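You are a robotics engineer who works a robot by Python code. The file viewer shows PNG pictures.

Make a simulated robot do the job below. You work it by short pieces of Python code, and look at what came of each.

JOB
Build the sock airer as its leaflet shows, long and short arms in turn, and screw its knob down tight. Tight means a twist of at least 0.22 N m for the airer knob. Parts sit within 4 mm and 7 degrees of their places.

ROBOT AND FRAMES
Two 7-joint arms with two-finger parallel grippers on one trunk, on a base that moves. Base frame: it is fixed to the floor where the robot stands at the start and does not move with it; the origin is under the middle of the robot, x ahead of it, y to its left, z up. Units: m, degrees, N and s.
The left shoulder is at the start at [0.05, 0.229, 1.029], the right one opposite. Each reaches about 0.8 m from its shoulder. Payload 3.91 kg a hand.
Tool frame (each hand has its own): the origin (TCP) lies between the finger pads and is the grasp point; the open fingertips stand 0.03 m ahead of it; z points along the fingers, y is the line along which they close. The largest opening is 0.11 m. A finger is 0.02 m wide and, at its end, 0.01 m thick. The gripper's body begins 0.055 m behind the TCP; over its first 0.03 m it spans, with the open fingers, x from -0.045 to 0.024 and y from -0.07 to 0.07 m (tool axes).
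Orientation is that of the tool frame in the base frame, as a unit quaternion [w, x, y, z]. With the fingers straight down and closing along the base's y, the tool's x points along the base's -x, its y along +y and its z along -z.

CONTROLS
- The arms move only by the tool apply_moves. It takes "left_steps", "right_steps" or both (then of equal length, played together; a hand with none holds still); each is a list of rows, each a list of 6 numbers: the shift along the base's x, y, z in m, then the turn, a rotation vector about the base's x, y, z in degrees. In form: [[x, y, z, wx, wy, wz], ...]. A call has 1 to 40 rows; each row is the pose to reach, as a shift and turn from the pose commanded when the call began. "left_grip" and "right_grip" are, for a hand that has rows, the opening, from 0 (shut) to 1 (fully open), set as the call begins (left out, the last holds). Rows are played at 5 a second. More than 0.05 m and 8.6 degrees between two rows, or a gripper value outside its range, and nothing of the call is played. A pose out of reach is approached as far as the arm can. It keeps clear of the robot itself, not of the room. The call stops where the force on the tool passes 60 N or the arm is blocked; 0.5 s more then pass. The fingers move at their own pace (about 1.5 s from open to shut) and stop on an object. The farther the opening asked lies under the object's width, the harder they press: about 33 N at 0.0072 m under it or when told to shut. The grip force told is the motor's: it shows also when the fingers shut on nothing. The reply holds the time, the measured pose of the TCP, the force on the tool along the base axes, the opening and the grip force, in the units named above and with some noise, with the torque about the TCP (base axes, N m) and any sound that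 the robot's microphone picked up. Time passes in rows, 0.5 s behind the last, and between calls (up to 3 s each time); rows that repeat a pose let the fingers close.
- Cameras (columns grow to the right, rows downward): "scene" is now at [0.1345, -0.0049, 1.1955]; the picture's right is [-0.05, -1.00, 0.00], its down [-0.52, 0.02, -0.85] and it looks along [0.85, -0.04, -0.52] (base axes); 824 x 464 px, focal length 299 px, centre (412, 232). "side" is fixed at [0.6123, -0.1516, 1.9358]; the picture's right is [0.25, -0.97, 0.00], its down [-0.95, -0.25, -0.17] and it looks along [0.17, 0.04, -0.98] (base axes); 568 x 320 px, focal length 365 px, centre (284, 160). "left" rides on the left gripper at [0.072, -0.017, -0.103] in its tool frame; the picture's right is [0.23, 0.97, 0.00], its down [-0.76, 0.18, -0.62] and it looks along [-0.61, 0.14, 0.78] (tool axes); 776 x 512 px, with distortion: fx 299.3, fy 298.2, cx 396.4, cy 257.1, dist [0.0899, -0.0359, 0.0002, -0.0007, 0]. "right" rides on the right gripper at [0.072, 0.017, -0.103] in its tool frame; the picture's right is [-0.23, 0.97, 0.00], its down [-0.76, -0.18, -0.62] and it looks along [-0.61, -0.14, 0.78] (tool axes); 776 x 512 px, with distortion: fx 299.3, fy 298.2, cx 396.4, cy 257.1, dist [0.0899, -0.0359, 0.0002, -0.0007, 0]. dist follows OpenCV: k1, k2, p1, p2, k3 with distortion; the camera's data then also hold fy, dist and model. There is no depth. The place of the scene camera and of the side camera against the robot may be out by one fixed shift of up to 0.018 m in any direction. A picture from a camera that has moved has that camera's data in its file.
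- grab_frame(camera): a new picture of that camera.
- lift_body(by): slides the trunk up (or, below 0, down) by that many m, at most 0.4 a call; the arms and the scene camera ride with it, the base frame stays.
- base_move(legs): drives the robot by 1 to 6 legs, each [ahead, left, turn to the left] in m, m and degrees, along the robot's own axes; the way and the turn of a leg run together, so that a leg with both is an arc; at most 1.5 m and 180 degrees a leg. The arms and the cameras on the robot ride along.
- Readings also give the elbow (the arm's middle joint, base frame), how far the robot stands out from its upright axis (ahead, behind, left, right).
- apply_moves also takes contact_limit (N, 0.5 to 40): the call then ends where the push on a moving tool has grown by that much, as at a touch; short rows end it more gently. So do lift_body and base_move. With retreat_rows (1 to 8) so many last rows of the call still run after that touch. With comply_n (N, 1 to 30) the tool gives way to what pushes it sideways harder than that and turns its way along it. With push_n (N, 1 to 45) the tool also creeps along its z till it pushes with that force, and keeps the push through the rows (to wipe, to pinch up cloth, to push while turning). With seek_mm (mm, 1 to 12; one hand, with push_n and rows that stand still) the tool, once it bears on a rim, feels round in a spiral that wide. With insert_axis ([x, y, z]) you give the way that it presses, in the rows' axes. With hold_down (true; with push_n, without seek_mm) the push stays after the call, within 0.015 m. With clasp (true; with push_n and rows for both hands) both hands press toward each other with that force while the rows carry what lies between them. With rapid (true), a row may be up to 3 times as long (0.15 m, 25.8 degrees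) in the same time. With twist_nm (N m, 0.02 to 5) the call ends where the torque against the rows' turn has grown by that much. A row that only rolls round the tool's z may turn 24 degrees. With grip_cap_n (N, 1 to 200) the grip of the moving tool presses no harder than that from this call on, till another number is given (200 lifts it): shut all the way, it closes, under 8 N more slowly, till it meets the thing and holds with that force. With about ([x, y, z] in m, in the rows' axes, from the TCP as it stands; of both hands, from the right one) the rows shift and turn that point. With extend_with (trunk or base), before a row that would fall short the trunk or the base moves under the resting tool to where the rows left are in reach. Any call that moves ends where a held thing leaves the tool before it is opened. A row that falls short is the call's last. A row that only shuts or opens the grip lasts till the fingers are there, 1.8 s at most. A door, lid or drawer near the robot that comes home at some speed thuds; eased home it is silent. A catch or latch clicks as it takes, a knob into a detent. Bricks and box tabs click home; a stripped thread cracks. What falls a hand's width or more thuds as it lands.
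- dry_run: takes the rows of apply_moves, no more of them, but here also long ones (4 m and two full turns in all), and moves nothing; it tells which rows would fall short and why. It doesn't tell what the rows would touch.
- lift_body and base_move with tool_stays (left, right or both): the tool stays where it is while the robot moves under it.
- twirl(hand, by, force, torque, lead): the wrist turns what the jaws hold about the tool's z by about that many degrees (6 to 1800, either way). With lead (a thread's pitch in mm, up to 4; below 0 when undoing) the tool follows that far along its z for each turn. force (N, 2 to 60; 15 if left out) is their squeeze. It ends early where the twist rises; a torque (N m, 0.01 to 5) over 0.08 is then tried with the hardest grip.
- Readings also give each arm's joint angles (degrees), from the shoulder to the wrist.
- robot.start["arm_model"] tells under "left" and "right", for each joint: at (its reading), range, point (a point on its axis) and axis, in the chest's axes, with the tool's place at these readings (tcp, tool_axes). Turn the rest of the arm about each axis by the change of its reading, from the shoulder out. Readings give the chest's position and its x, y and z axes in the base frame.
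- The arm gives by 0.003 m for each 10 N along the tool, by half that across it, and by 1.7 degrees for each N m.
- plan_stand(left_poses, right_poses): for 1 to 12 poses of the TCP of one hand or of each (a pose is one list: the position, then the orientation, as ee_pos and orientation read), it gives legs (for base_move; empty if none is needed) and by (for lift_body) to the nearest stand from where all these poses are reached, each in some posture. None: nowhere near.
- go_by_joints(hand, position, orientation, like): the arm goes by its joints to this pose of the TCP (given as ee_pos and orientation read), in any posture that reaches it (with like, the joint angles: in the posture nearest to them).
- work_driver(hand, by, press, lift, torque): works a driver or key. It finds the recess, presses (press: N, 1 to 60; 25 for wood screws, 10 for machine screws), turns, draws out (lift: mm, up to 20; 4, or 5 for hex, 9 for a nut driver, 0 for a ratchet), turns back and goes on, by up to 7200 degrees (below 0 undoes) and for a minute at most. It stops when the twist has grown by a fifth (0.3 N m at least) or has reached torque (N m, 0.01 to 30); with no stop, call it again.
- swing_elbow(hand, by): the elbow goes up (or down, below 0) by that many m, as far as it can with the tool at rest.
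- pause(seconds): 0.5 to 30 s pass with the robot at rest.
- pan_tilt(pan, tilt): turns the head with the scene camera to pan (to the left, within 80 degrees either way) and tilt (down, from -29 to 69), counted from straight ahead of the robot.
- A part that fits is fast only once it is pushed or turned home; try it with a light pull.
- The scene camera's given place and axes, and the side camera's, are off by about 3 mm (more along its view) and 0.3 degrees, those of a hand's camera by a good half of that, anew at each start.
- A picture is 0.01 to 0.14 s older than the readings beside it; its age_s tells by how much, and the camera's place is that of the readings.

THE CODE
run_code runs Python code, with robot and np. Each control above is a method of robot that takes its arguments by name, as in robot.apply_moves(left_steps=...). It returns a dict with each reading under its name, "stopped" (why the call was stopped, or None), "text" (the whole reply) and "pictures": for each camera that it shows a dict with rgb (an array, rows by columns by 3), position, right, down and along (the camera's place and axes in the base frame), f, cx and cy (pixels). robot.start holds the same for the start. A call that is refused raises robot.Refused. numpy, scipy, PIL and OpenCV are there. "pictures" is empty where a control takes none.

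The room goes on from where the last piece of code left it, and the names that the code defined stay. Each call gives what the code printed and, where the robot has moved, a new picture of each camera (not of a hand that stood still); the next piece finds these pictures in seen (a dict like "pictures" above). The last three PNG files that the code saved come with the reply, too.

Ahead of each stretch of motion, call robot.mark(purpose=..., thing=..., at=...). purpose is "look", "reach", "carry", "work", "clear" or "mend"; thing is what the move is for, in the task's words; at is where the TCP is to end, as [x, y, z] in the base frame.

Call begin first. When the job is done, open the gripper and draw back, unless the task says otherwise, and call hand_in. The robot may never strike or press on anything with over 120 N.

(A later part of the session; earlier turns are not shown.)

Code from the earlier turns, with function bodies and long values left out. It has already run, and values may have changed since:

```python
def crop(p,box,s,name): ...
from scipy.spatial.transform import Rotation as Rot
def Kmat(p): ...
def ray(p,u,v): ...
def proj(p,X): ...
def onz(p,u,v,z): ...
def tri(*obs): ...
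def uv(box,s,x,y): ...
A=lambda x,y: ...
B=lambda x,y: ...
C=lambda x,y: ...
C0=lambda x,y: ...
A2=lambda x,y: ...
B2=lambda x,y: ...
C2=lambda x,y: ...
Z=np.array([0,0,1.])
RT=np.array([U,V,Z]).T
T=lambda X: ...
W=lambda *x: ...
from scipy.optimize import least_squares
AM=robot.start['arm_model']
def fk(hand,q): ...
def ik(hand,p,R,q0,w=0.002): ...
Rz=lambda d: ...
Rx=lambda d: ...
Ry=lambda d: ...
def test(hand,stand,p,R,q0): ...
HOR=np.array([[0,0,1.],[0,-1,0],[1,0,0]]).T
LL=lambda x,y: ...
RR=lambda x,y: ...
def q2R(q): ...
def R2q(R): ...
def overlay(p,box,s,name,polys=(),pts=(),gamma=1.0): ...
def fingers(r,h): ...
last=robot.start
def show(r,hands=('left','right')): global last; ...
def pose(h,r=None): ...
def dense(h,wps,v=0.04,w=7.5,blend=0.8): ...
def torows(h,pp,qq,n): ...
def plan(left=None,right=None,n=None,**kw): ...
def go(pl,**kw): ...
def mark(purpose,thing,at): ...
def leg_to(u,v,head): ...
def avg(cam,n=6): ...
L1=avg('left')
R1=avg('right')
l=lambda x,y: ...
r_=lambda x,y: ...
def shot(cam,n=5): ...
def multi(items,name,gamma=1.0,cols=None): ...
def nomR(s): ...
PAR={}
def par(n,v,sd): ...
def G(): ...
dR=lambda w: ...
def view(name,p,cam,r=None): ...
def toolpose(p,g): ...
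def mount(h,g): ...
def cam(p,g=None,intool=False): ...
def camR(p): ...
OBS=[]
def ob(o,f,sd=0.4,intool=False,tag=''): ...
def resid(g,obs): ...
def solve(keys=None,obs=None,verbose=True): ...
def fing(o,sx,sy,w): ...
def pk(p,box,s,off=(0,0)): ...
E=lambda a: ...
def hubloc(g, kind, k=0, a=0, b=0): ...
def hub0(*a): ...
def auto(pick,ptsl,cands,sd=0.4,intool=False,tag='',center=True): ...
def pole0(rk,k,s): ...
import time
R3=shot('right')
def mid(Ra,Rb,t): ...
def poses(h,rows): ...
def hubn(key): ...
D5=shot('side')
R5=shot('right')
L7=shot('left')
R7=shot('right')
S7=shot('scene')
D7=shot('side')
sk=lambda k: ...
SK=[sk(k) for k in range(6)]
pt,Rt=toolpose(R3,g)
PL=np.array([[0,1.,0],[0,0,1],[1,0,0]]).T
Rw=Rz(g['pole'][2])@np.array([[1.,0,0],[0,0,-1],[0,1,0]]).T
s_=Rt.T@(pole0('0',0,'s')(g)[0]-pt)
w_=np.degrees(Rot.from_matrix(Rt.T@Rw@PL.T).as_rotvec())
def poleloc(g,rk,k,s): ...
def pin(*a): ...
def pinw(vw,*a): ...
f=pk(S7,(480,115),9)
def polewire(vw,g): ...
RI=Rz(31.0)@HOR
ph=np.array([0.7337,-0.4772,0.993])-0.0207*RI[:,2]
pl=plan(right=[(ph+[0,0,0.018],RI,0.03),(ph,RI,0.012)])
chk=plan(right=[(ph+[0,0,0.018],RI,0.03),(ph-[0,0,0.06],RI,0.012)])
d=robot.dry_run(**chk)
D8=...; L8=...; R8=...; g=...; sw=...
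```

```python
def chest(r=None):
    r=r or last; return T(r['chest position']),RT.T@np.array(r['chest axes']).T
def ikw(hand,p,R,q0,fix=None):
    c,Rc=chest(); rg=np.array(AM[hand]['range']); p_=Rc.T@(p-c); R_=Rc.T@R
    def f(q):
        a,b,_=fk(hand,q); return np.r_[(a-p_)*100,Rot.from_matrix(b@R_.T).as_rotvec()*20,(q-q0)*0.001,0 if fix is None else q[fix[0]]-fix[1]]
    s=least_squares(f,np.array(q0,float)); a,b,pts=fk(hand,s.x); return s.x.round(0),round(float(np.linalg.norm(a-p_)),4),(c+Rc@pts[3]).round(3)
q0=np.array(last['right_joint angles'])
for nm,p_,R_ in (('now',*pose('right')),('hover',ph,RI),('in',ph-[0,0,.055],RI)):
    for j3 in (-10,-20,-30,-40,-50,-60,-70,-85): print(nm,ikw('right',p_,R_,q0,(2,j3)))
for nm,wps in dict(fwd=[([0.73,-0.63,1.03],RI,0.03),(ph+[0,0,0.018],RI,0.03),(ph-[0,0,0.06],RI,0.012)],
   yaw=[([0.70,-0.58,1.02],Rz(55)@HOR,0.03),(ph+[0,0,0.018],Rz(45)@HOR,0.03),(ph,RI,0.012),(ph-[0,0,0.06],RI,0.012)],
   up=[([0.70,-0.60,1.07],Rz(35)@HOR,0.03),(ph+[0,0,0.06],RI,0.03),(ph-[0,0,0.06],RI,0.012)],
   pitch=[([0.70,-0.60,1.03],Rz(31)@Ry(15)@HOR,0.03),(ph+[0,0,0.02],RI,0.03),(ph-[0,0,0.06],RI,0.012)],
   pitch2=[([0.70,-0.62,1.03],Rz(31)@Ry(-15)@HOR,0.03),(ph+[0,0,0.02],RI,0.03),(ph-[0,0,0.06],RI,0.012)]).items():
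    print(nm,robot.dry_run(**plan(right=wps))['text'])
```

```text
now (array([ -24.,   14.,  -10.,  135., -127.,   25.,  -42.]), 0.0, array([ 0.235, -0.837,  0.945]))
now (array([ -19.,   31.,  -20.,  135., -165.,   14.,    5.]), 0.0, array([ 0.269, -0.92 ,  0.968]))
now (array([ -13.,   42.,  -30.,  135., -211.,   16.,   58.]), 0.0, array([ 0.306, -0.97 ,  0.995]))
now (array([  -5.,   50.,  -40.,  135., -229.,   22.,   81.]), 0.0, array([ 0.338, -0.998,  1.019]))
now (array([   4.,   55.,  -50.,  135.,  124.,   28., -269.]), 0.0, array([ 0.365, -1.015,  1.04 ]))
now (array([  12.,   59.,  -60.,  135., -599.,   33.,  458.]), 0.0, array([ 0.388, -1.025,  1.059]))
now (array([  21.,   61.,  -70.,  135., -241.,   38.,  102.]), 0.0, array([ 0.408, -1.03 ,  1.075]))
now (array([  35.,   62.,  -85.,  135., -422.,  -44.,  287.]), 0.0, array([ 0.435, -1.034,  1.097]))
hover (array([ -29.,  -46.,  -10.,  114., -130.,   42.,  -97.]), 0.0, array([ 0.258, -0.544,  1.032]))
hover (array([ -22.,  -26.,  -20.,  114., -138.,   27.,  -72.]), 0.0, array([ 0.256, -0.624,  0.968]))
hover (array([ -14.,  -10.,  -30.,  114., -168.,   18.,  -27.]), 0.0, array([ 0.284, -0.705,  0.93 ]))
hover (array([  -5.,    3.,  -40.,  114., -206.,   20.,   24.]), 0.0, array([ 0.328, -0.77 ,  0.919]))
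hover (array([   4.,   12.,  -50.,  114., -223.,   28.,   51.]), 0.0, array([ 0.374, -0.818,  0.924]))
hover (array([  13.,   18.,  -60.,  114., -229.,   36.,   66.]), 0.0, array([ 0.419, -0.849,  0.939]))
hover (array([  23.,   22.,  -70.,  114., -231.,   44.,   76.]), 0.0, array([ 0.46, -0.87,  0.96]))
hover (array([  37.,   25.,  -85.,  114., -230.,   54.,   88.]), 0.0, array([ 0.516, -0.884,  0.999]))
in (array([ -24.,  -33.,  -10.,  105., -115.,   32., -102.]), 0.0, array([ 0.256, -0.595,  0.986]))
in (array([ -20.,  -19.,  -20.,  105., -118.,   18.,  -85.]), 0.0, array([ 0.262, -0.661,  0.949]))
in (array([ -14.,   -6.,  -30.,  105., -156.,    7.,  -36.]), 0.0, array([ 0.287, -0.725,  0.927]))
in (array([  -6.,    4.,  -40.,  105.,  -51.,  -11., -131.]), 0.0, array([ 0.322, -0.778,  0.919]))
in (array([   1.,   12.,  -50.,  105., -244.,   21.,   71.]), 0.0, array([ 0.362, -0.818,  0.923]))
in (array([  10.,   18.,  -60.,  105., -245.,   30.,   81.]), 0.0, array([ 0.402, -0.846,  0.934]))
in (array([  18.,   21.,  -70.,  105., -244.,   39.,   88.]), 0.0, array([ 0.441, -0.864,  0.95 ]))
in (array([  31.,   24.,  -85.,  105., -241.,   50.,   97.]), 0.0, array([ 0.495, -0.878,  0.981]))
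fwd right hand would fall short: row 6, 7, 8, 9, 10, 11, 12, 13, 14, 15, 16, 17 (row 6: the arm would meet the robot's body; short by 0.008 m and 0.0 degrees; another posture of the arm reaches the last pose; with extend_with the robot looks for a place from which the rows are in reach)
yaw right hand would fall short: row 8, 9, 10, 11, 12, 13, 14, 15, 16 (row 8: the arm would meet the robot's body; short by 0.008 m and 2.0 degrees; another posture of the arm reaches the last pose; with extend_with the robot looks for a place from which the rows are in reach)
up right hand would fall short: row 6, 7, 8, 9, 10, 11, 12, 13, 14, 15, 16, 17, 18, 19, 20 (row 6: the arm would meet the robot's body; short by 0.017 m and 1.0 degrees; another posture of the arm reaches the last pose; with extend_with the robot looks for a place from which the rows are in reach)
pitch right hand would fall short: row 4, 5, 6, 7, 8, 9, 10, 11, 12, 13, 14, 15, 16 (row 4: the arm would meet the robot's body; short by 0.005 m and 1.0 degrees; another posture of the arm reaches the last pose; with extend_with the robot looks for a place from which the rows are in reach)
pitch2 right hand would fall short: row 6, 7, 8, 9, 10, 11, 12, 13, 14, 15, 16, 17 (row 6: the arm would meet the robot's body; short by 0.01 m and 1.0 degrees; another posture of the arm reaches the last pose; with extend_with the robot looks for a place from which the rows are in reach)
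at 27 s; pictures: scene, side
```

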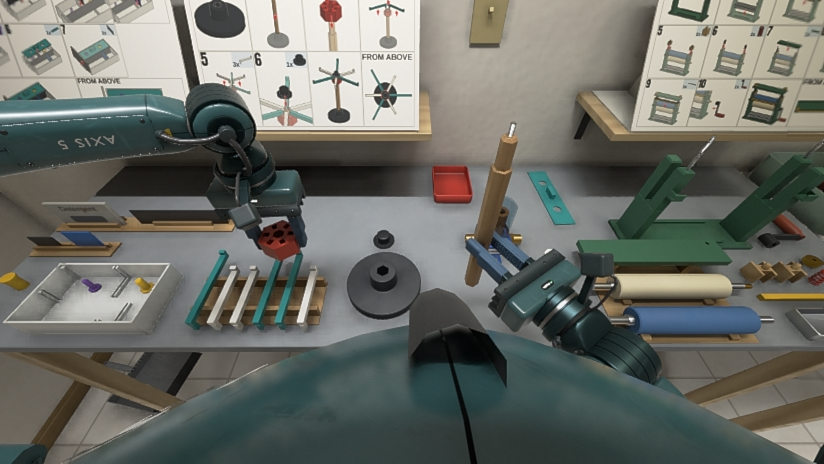

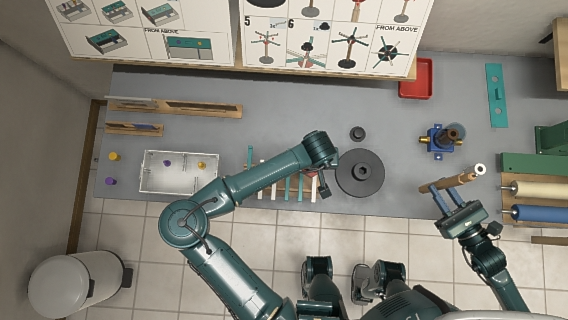

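```python
pe=ph+[0,0,0.012]
q1,e,el=ikw('right',pe,RI,[18,22,-65,114,-50,-40,-109],(2,-66)); print(q1,e,el)
c,Rc=chest()
for t in np.linspace(0,1,13):
    a,b,pts=fk('right',q0+(q1-q0)*t); p=c+Rc@a;R=Rc@b
    print(p.round(3),'tip',(p+R@[-0.112,0,0.021]).round(3),'stud',(p+R@[0.186,0,0.021]).round(3),R[:,2].round(2))
```

```text
[  20.   21.  -66.  116.  -48.  -42. -110.] 0.0 [ 0.45  -0.863  0.953]
[ 0.669 -0.648  1.019] tip [ 0.686 -0.636  0.907] stud [ 0.686 -0.636  1.205] [0.83 0.56 0.  ]
[ 0.667 -0.624  1.034] tip [ 0.691 -0.603  0.925] stud [ 0.671 -0.623  1.221] [0.78 0.62 0.09]
[ 0.666 -0.604  1.05 ] tip [ 0.696 -0.575  0.944] stud [ 0.658 -0.617  1.236] [0.74 0.64 0.19]
[ 0.666 -0.589  1.064] tip [ 0.701 -0.552  0.962] stud [ 0.648 -0.614  1.249] [0.71 0.65 0.27]
[ 0.669 -0.578  1.076] tip [ 0.708 -0.535  0.978] stud [ 0.643 -0.614  1.258] [0.7  0.63 0.34]
[ 0.674 -0.568  1.085] tip [ 0.715 -0.521  0.99 ] stud [ 0.643 -0.613  1.264] [0.7  0.6  0.39]
[ 0.68  -0.56   1.088] tip [ 0.724 -0.51   0.995] stud [ 0.648 -0.61   1.266] [0.72 0.57 0.41]
[ 0.688 -0.551  1.087] tip [ 0.732 -0.501  0.994] stud [ 0.657 -0.603  1.264] [0.74 0.53 0.41]
[ 0.697 -0.541  1.081] tip [ 0.739 -0.494  0.986] stud [ 0.67 -0.59  1.26] [0.77 0.51 0.38]
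[ 0.705 -0.529  1.07 ] tip [ 0.744 -0.487  0.971] stud [ 0.685 -0.571  1.251] [0.81 0.5  0.32]
[ 0.711 -0.516  1.054] tip [ 0.745 -0.481  0.951] stud [ 0.702 -0.546  1.238] [0.84 0.5  0.24]
[ 0.715 -0.502  1.033] tip [ 0.742 -0.478  0.925] stud [ 0.718 -0.514  1.22 ] [0.85 0.5  0.13]
[ 0.716 -0.488  1.009] tip [ 0.735 -0.477  0.897] stud [ 0.732 -0.477  1.195] [0.86 0.52 0.01]
at 27 s; pictures: none, as the robot has not moved
```

```python
pe=ph+[0,0,0.010]
mark('carry','airer pole',ph-[0,0,0.05])
show(robot.go_by_joints(hand='right',position=[float(x) for x in W(pe)],orientation=R2q(RT@RI),like=[float(x) for x in q1])); print(T(last['right_elbow']),T(last['chest position']))
def shots(n,cams=('left','right','scene','side')):
    out=[]
    for c in cams:
        p=shot(c); view({'left':'L','right':'R','scene':'S','side':'D'}[c]+str(n),p,c,last); out.append(p)
    return out
L8,R8,S8,D8=shots(8)
g=G(); sw=[np.array([sk(k)(g) for k in range(7)])]
overlay(cam(L8),(30,30,200,150),8,'a.png',polewire(R8,g)+sw,gamma=0.7); multi([(L8,(30,30,200,150),8)],'b.png',0.7)
overlay(cam(D8),(345,145,415,195),16,'c.png',polewire(R8,g)+sw,gamma=0.7)
```

```text
Traceback (most recent call last):
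  File "code29", line 4, in <module>
    show(robot.go_by_joints(hand='right',position=[float(x) for x in W(pe)],orientation=R2q(RT@RI),like=[float(x) for x in q1])); print(T(last['right_elbow']),T(last['chest position']))
         ~~~~~~~~~~~~~~~~~~^^^^^^^^^^^^^^^^^^^^^^^^^^^^^^^^^^^^^^^^^^^^^^^^^^^^^^^^^^^^^^^^^^^^^^^^^^^^^^^^^^^^^^^^^^^^^^^^^^^^
Refused: it found no way there; nothing moved
at 27 s; pictures: scene, side
```

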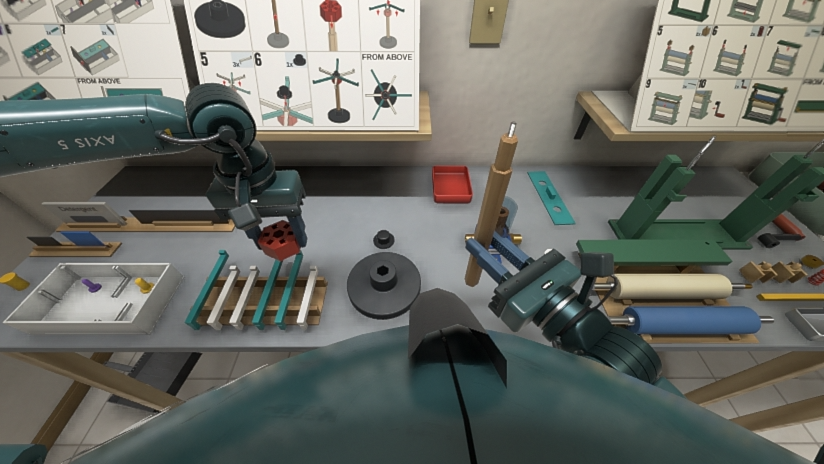

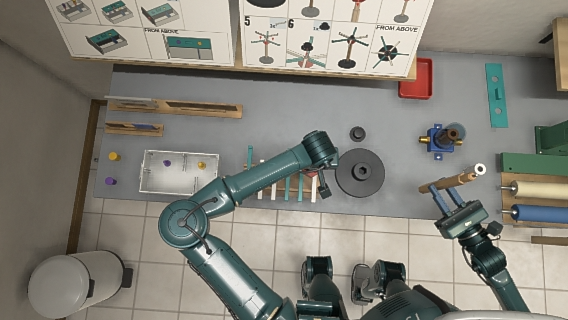

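```python
wr=[(ph+[0,0,0.018],RI,0.03),(ph-[0,0,0.06],RI,0.012)]
print('left away',robot.dry_run(**plan(right=wr,left=[([0.72,-0.2,1.1],None)]))['text'])
def jpath(qa,qb,n=8):
    out=[]
    for t in np.linspace(0,1,n+1)[1:]:
        a,b,pts=fk('right',qa+(qb-qa)*t); out.append((c+Rc@a,Rc@b,0.03))
    return out
print('jp',robot.dry_run(**plan(right=jpath(q0,q1)[:-1]+wr))['text'])
for qm in ([-5,35,-40,128,-150,-15,-10],[-15,32,-28,130,-160,-15,0],[-15,32,-25,128,-120,0,-45],[-10,32,-30,120,-90,-10,-70]):
    qm=np.array(qm,float); w1=jpath(q0,qm,3); print(w1[-1][0],w1[-1][1][:,2])
    print('  a',robot.dry_run(**plan(right=w1+jpath(qm,q1,5)[:-1]+wr))['text'][:200])
    print('  b',robot.dry_run(**plan(right=w1+wr))['text'][:200])
print(robot.plan_stand(right_poses=[[*map(float,W(pe)),*R2q(RT@RI)],[*map(float,W(ph-[0,0,.055])),*R2q(RT@RI)]]))
```

```text
left away right hand would fall short: row 5, 6, 7, 8, 9, 10, 11, 12, 13, 14, 15, 16 (row 5: the arm would meet the robot's body; short by 0.016 m and 0.0 degrees; another posture of the arm reaches the last pose; with extend_with the robot looks for a place from which the rows are in reach)
jp right hand would fall short: row 7 (row 7: the arm would meet the robot's body; short by 0.015 m and 3.0 degrees; another posture of the arm reaches the last pose; with extend_with the robot looks for a place from which the rows are in reach)
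[ 0.6432 -0.5789  1.075 ] [0.6024 0.6855 0.4091]
  a right hand would fall short: row 9 (row 9: the arm would meet the robot's body; short by 0.02 m and 5.0 degrees; another posture of the arm reaches the last pose; with extend_with the robot looks for 
  b every row is in reach
[ 0.6517 -0.6233  1.0766] [0.6916 0.5894 0.4176]
  a right hand would fall short: row 9 (row 9: the arm would meet the robot's body; short by 0.018 m and 4.0 degrees; another posture of the arm reaches the last pose; with extend_with the robot looks for
  b right hand would fall short: row 9, 10, 11, 12, 13, 14, 15, 16, 17, 18, 19 (row 9: the arm would meet the robot's body; short by 0.03 m and 5.0 degrees; another posture of the arm reaches the last pos
[ 0.6796 -0.6334  1.0207] [0.7828 0.604  0.1498]
  a right hand would fall short: row 7, 8, 9, 10, 11, 12, 13, 14, 15, 16, 17, 18 (row 7: the arm would meet the robot's body; short by 0.009 m and 1.0 degrees; another posture of the arm reaches the last 
  b right hand would fall short: row 7, 8, 9, 10, 11, 12, 13, 14, 15, 16, 17 (row 7: the arm would meet the robot's body; short by 0.029 m and 2.0 degrees; another posture of the arm reaches the last pose
[ 0.7138 -0.6477  0.9854] [0.8629 0.4899 0.1245]
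  a right hand would fall short: row 8, 9, 10, 11, 12, 13, 14, 15, 16, 17, 18, 19 (row 8: the arm would meet the robot's body; short by 0.02 m and 1.0 degrees; another posture of the arm reaches the last 
  b right hand would fall short: row 8, 9, 10, 11, 12, 13, 14, 15, 16, 17, 18 (row 8: the arm would meet the robot's body; short by 0.032 m and 1.0 degrees; another posture of the arm reaches the last pos
{'stopped': None, 'text': 'legs: []\nby: 0.0', 'legs': [], 'by': 0.0, 'pictures': {}}
at 27 s; pictures: scene, side
```

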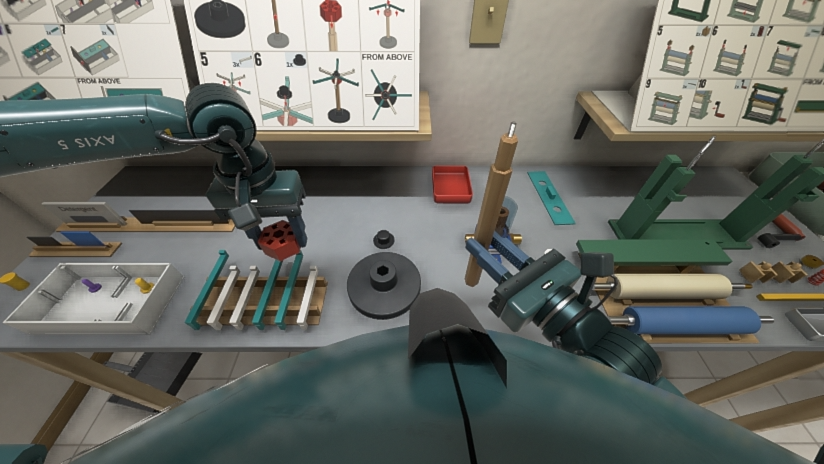

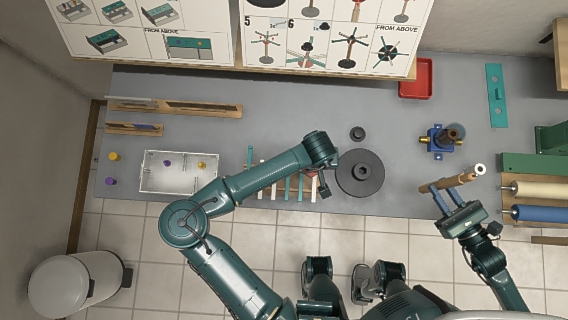

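```python
w1=jpath(q0,np.array([-5,35,-40,128,-150,-15,-10.]),3)
pl=plan(right=w1+[(ph+[0,0,0.022],RI,0.03),(ph+[0,0,0.002],RI,0.012)])
d=robot.dry_run(**pl); print(d['text'])
if 'every row' in d['text']:
    mark('carry','airer pole',ph-[0,0,0.05]); go(pl); print(T(last['right_elbow']),T(last['chest position']))
def shots(n,cams=('left','right','scene','side')):
    out=[]
    for c in cams:
        p=shot(c); view({'left':'L','right':'R','scene':'S','side':'D'}[c]+str(n),p,c,last); out.append(p)
    return out
L8,R8,S8,D8=shots(8)
g=G(); sw=[np.array([sk(k)(g) for k in range(7)])]
overlay(cam(L8),(30,30,200,150),8,'a.png',polewire(R8,g)+sw,gamma=0.7); multi([(L8,(30,30,200,150),8)],'b.png',0.7)
overlay(cam(D8),(345,145,415,195),16,'c.png',polewire(R8,g)+sw,gamma=0.7)
```

```text
right hand would fall short: row 9, 10, 11, 12, 13, 14 (row 9: the arm would meet the robot's body; short by 0.019 m and 4.0 degrees; another posture of the arm reaches the last pose; with extend_with the robot looks for a place from which the rows are in reach)
left cam in tool [ 0.0734 -0.0168 -0.1037] [[0.2289, 0.9735, 0.0008], [-0.7613, 0.1795, -0.6231], [-0.6067, 0.142, 0.7822]]
right cam in tool [ 0.0708  0.0154 -0.1048] [[-0.2273, 0.9738, 0.0029], [-0.7629, -0.1762, -0.622], [-0.6052, -0.1436, 0.783]]
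at 27 s; pictures: scene, side, a.png, b.png, c.png
```

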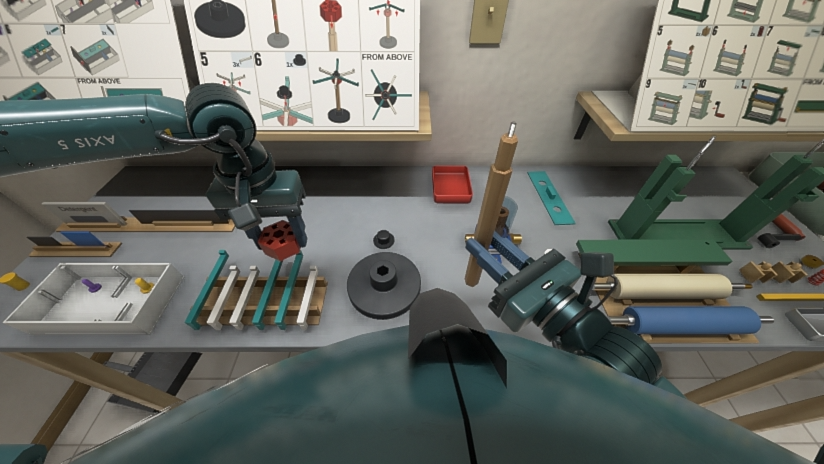

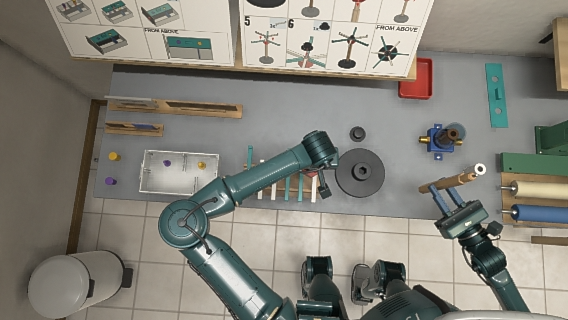

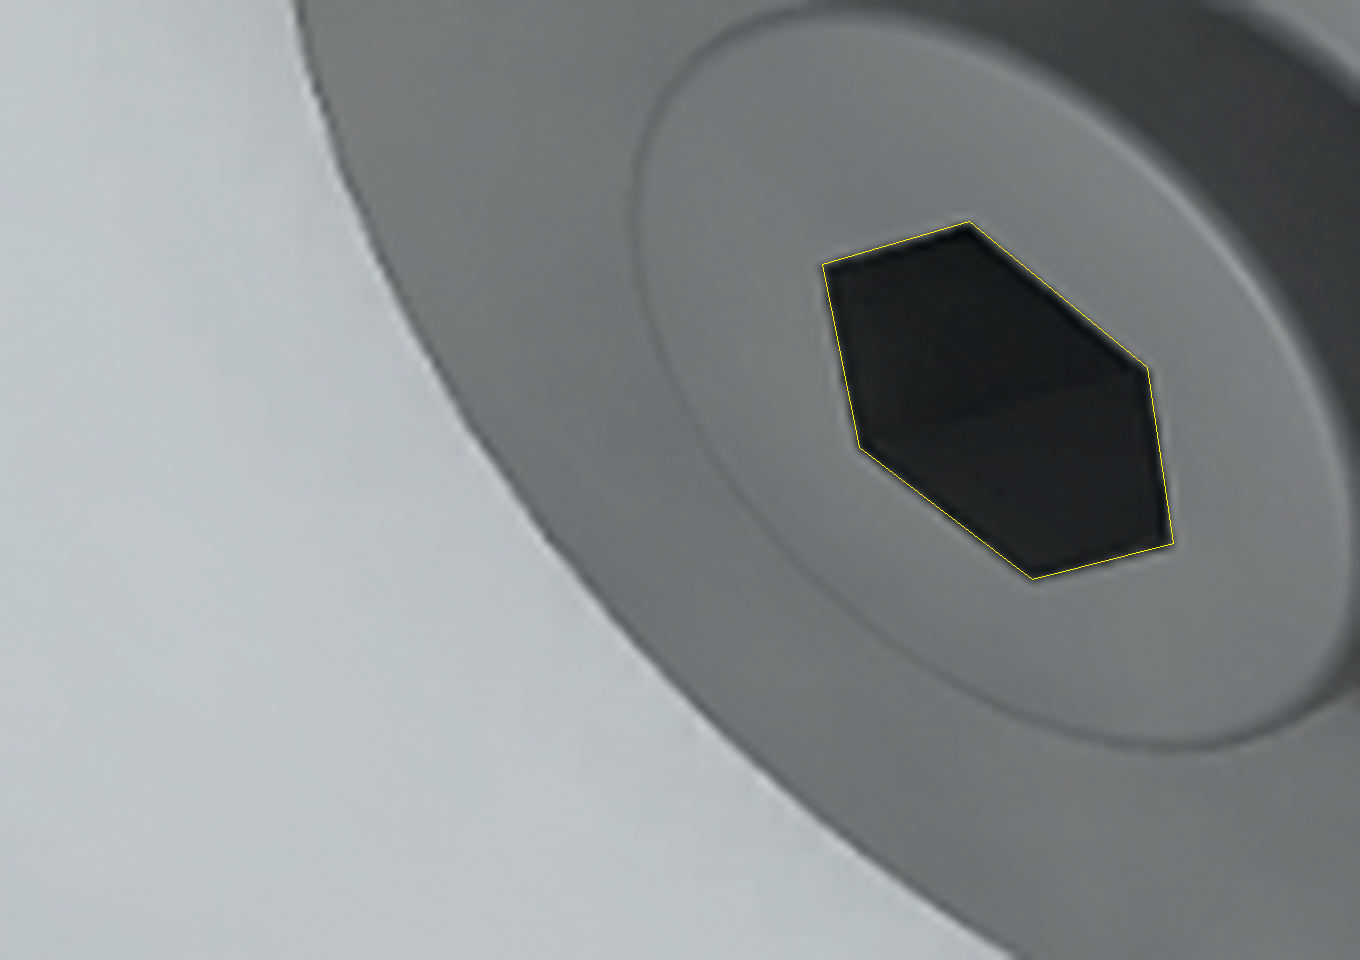

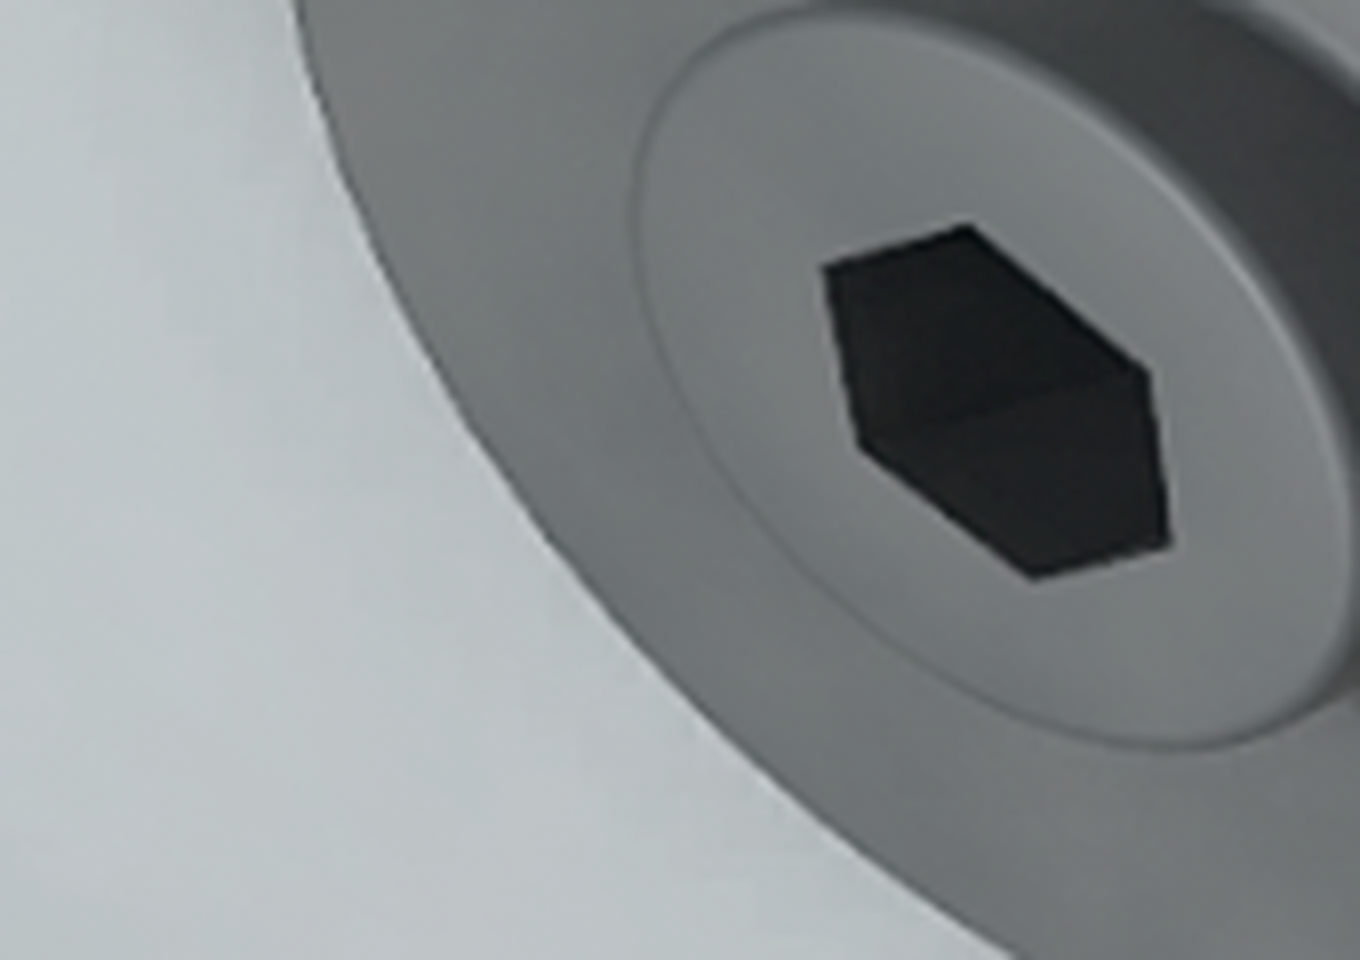

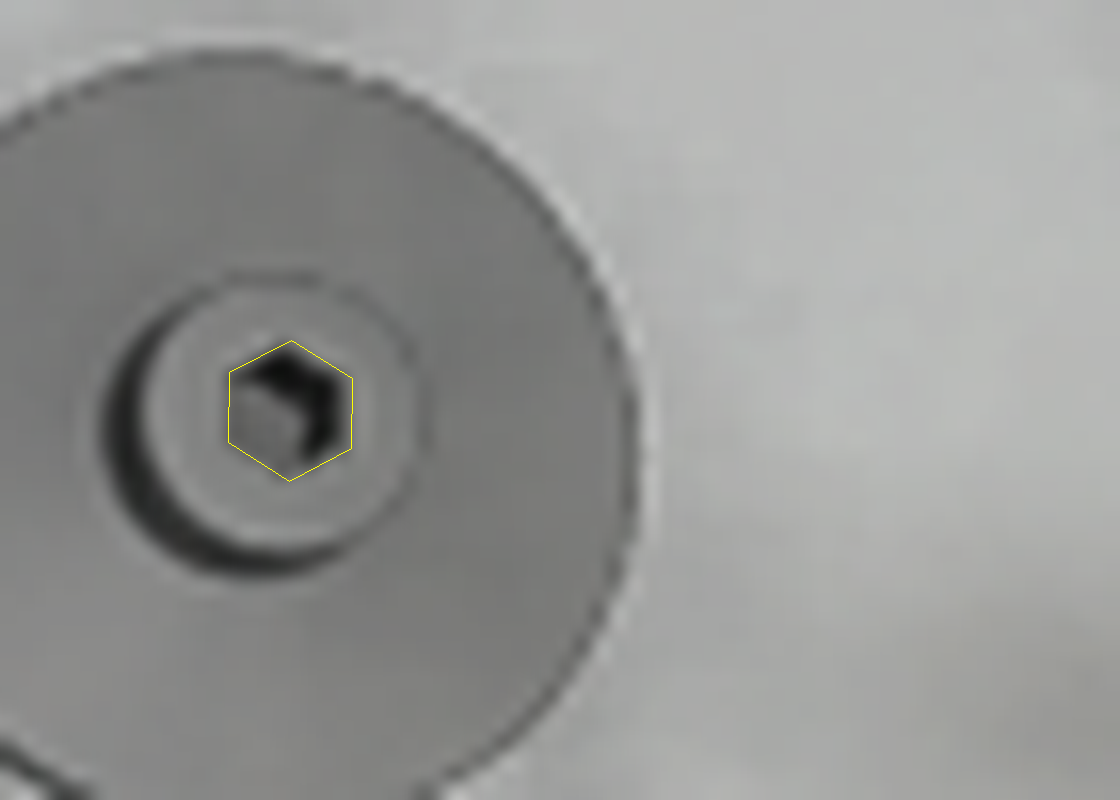

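```python
mark('carry','airer pole',ph-[0,0,0.05])
for pe in (ph+[0,-0.005,0.045],ph+[0,-0.045,0.06],ph+[0,-0.09,0.06]):
    qq,e,el=ikw('right',pe,RI,[10,22,-55,114,-50,-40,-109],(2,-62)); print(pe,qq,el)
    try:
        show(robot.go_by_joints(hand='right',position=[float(x) for x in W(pe)],orientation=R2q(RT@RI),like=[float(x) for x in qq])); print(T(last['right_elbow']),T(last['chest position'])); break
    except robot.Refused as ex: print(ex)
print(robot.dry_run(**plan(right=wr))['text'])
```

```text
[ 0.716  -0.4929  1.038 ] [  19.   20.  -62.  121.  -39.  -44. -120.] [ 0.449 -0.859  0.951]
it found no way there; nothing moved
[ 0.716  -0.5329  1.053 ] [  22.   29.  -62.  127.  -35.  -45. -116.] [ 0.456 -0.904  0.974]
it found no way there; nothing moved
[ 0.716  -0.5779  1.053 ] [  24.   40.  -62.  131.  -36.  -43. -108.] [ 0.45  -0.954  1.004]
it found no way there; nothing moved
right hand would fall short: row 5, 6, 7, 8, 9, 10, 11, 12, 13, 14, 15, 16 (row 5: the arm would meet the robot's body; short by 0.016 m and 0.0 degrees; another posture of the arm reaches the last pose; with extend_with the robot looks for a place from which the rows are in reach)
at 27 s; pictures: scene, side
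```

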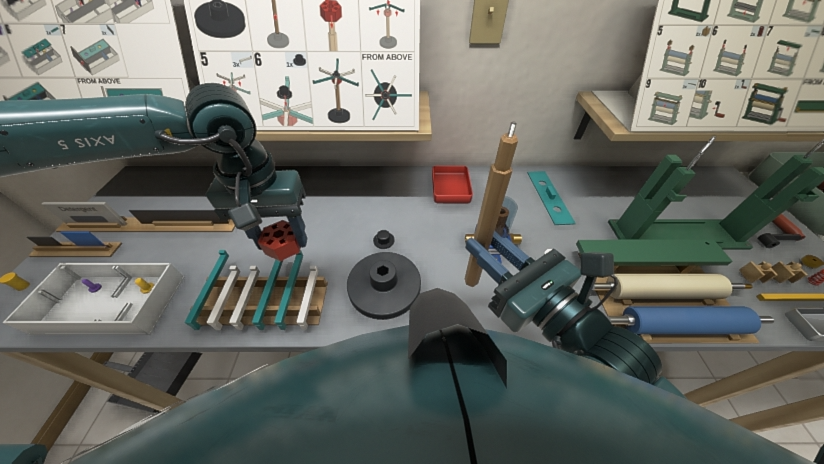

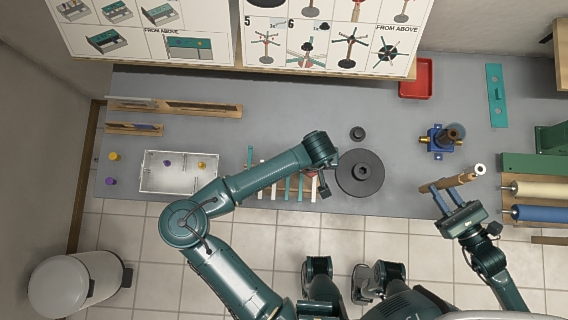

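```python
def cand(pit,az1,az2,u1,z1):
    return [([u1,-0.635,z1],Rz(az1)@Ry(-pit)@HOR,0.03),([0.712,-0.53,z1],Rz(az2)@Ry(-pit*0.8)@HOR,0.03),(ph+[0,0,0.016],RI,0.03),(ph+[0,0,0.002],RI,0.012)]
t0=time.time()
for pit in (10,15,20,26):
  for az1,az2 in ((34,31),(30,18),(20,18),(20,5)):
    for u1 in (0.70,0.735):
        res=[]
        for n in (None,20,27):
            try: t=robot.dry_run(**plan(right=cand(pit,az1,az2,u1,1.015),n=n))['text']; res.append('ok' if 'every row' in t else t[29:42])
            except robot.Refused as ex: res.append('ref')
        print(pit,az1,az2,u1,res)
print(time.time()-t0)
```

```text
10 34 31 0.7 ['row 6, 7, 8, ', 'row 11, 12, 1', 'row 15, 16, 1']
10 34 31 0.735 ['row 7, 8, 9, ', 'row 12, 13, 1', 'row 16, 17, 1']
10 30 18 0.7 ['row 5, 6, 7, ', 'row 8, 9, 10,', 'row 11, 12, 1']
10 30 18 0.735 ['row 6, 7, 8, ', 'row 9, 10, 11', 'row 12, 13, 1']
10 20 18 0.7 ['row 5, 6, 7, ', 'row 7, 8, 9, ', 'row 10, 11, 1']
10 20 18 0.735 ['row 5, 6, 7, ', 'row 8, 9, 10,', 'row 10, 11, 1']
10 20 5 0.7 ['row 5, 6, 7, ', 'row 6, 7, 8, ', 'row 8, 9, 10,']
10 20 5 0.735 ['row 5, 6, 7, ', 'row 7, 8, 9, ', 'row 9, 10, 11']
15 34 31 0.7 ['ok', 'ok', 'ok']
15 34 31 0.735 ['ok', 'row 12, 13, 1', 'ok']
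15 30 18 0.7 ['row 6 (row 6:', 'row 9 (row 9:', 'row 13 (row 1']
15 30 18 0.735 ['row 6 (row 6:', 'row 9 (row 9:', 'row 12 (row 1']
15 20 18 0.7 ['row 7 (row 7:', 'row 9 (row 9:', 'row 12 (row 1']
15 20 18 0.735 ['row 7 (row 7:', 'row 9 (row 9:', 'row 12 (row 1']
15 20 5 0.7 ['row 5 (row 5:', 'row 8 (row 8:', 'row 10 (row 1']
15 20 5 0.735 ['row 6 (row 6:', 'row 8 (row 8:', 'row 11 (row 1']
20 34 31 0.7 ['row 8 (row 8:', 'row 12 (row 1', 'ok']
20 34 31 0.735 ['row 8 (row 8:', 'ok', 'ok']
20 30 18 0.7 ['row 8 (row 8:', 'row 11 (row 1', 'row 15 (row 1']
20 30 18 0.735 ['row 8 (row 8:', 'row 11 (row 1', 'row 15 (row 1']
20 20 18 0.7 ['row 8 (row 8:', 'row 11 (row 1', 'row 14 (row 1']
20 20 18 0.735 ['row 8 (row 8:', 'row 11 (row 1', 'row 15 (row 1']
20 20 5 0.7 ['row 8 (row 8:', 'row 9 (row 9:', 'row 12 (row 1']
20 20 5 0.735 ['row 7 (row 7:', 'row 9 (row 9:', 'row 12 (row 1']
26 34 31 0.7 ['row 10 (row 1', 'row 13 (row 1', 'row 17 (row 1']
26 34 31 0.735 ['row 10 (row 1', 'row 13 (row 1', 'row 17 (row 1']
26 30 18 0.7 ['row 9 (row 9:', 'row 12 (row 1', 'row 16 (row 1']
26 30 18 0.735 ['row 9 (row 9:', 'row 12 (row 1', 'row 16 (row 1']
26 20 18 0.7 ['row 9 (row 9:', 'row 12 (row 1', 'row 15 (row 1']
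26 20 18 0.735 ['row 10 (row 1', 'row 12 (row 1', 'row 16 (row 1']
26 20 5 0.7 ['row 8 (row 8:', 'row 10 (row 1', 'row 13 (row 1']
26 20 5 0.735 ['row 9 (row 9:', 'row 10 (row 1', 'row 13 (row 1']
33.58909630775452
at 27 s; pictures: scene, side
```

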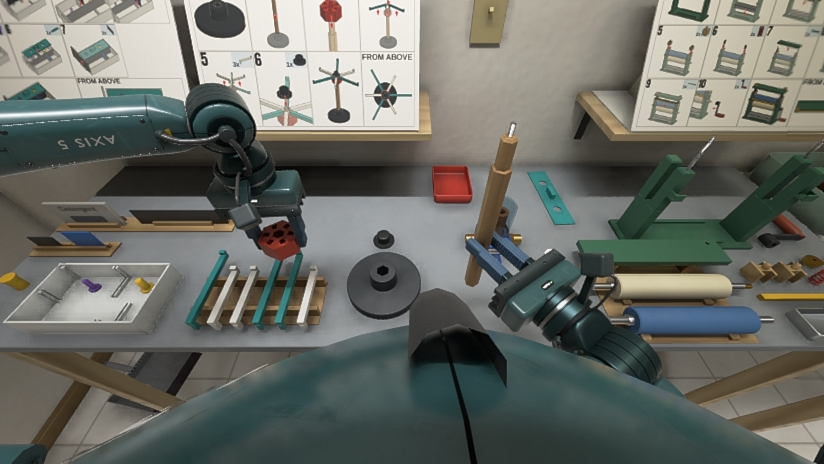

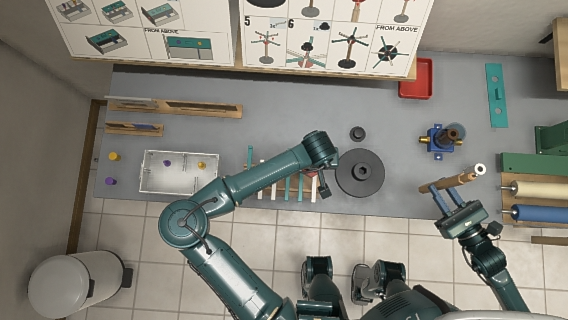

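```python
pl=plan(right=cand(15,34,31,0.70,1.015),n=20)
print(robot.dry_run(**plan(right=cand(15,34,31,0.70,1.015)+[(ph-[0,0,0.06],RI,0.012)],n=28))['text'])
mark('carry','airer pole',ph-[0,0,0.05]); go(pl); print(T(last['right_elbow']),T(last['chest position']))
L8,R8,S8,D8=shots(8)
g=G(); sw=[np.array([sk(k)(g) for k in range(7)])]
overlay(cam(L8),(30,30,200,150),8,'a.png',polewire(R8,g)+sw,gamma=0.7); multi([(L8,(30,30,200,150),8)],'b.png',0.7)
overlay(cam(D8),(345,145,415,195),16,'c.png',polewire(R8,g)+sw,gamma=0.7)
```

```text
every row is in reach
t 32.3 stopped: None
  left T [ 0.722  -0.319   0.9986] x [-0.997 -0.08   0.004] z [-0.004 -0.002 -1.   ] F [ 0.5 -0.1 -1.1] M [ 0.02 -0.02 -0.01] w 0.0555 32.1 q [93.0, 52.6, -101.5, 111.0, -91.4, 80.8, -116.8]
  right T [ 0.7143 -0.4865  0.995 ] x [-0.003 -0.002  1.   ] z [0.858 0.513 0.003] F [ 0.5 -0.4 -0.8] M [0.   0.   0.02] w 0.0242 33.1 q [9.1, 16.2, -56.5, 114.4, -48.3, -33.1, -118.6]
   right joints allow a turn about the tool's z of : [40.0, -130.0]
[ 0.4028 -0.8356  0.9334] [ 0.2961 -0.5385  1.2303]
left cam in tool [ 0.0736 -0.0179 -0.1037] [[0.2272, 0.9738, 0.0], [-0.7606, 0.1775, -0.6245], [-0.6082, 0.1419, 0.781]]
right cam in tool [ 0.0711  0.0166 -0.1022] [[-0.2276, 0.9737, 0.0011], [-0.7603, -0.177, -0.625], [-0.6084, -0.1431, 0.7806]]
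at 32 s; pictures: scene, right, side, a.png, b.png, c.png
```

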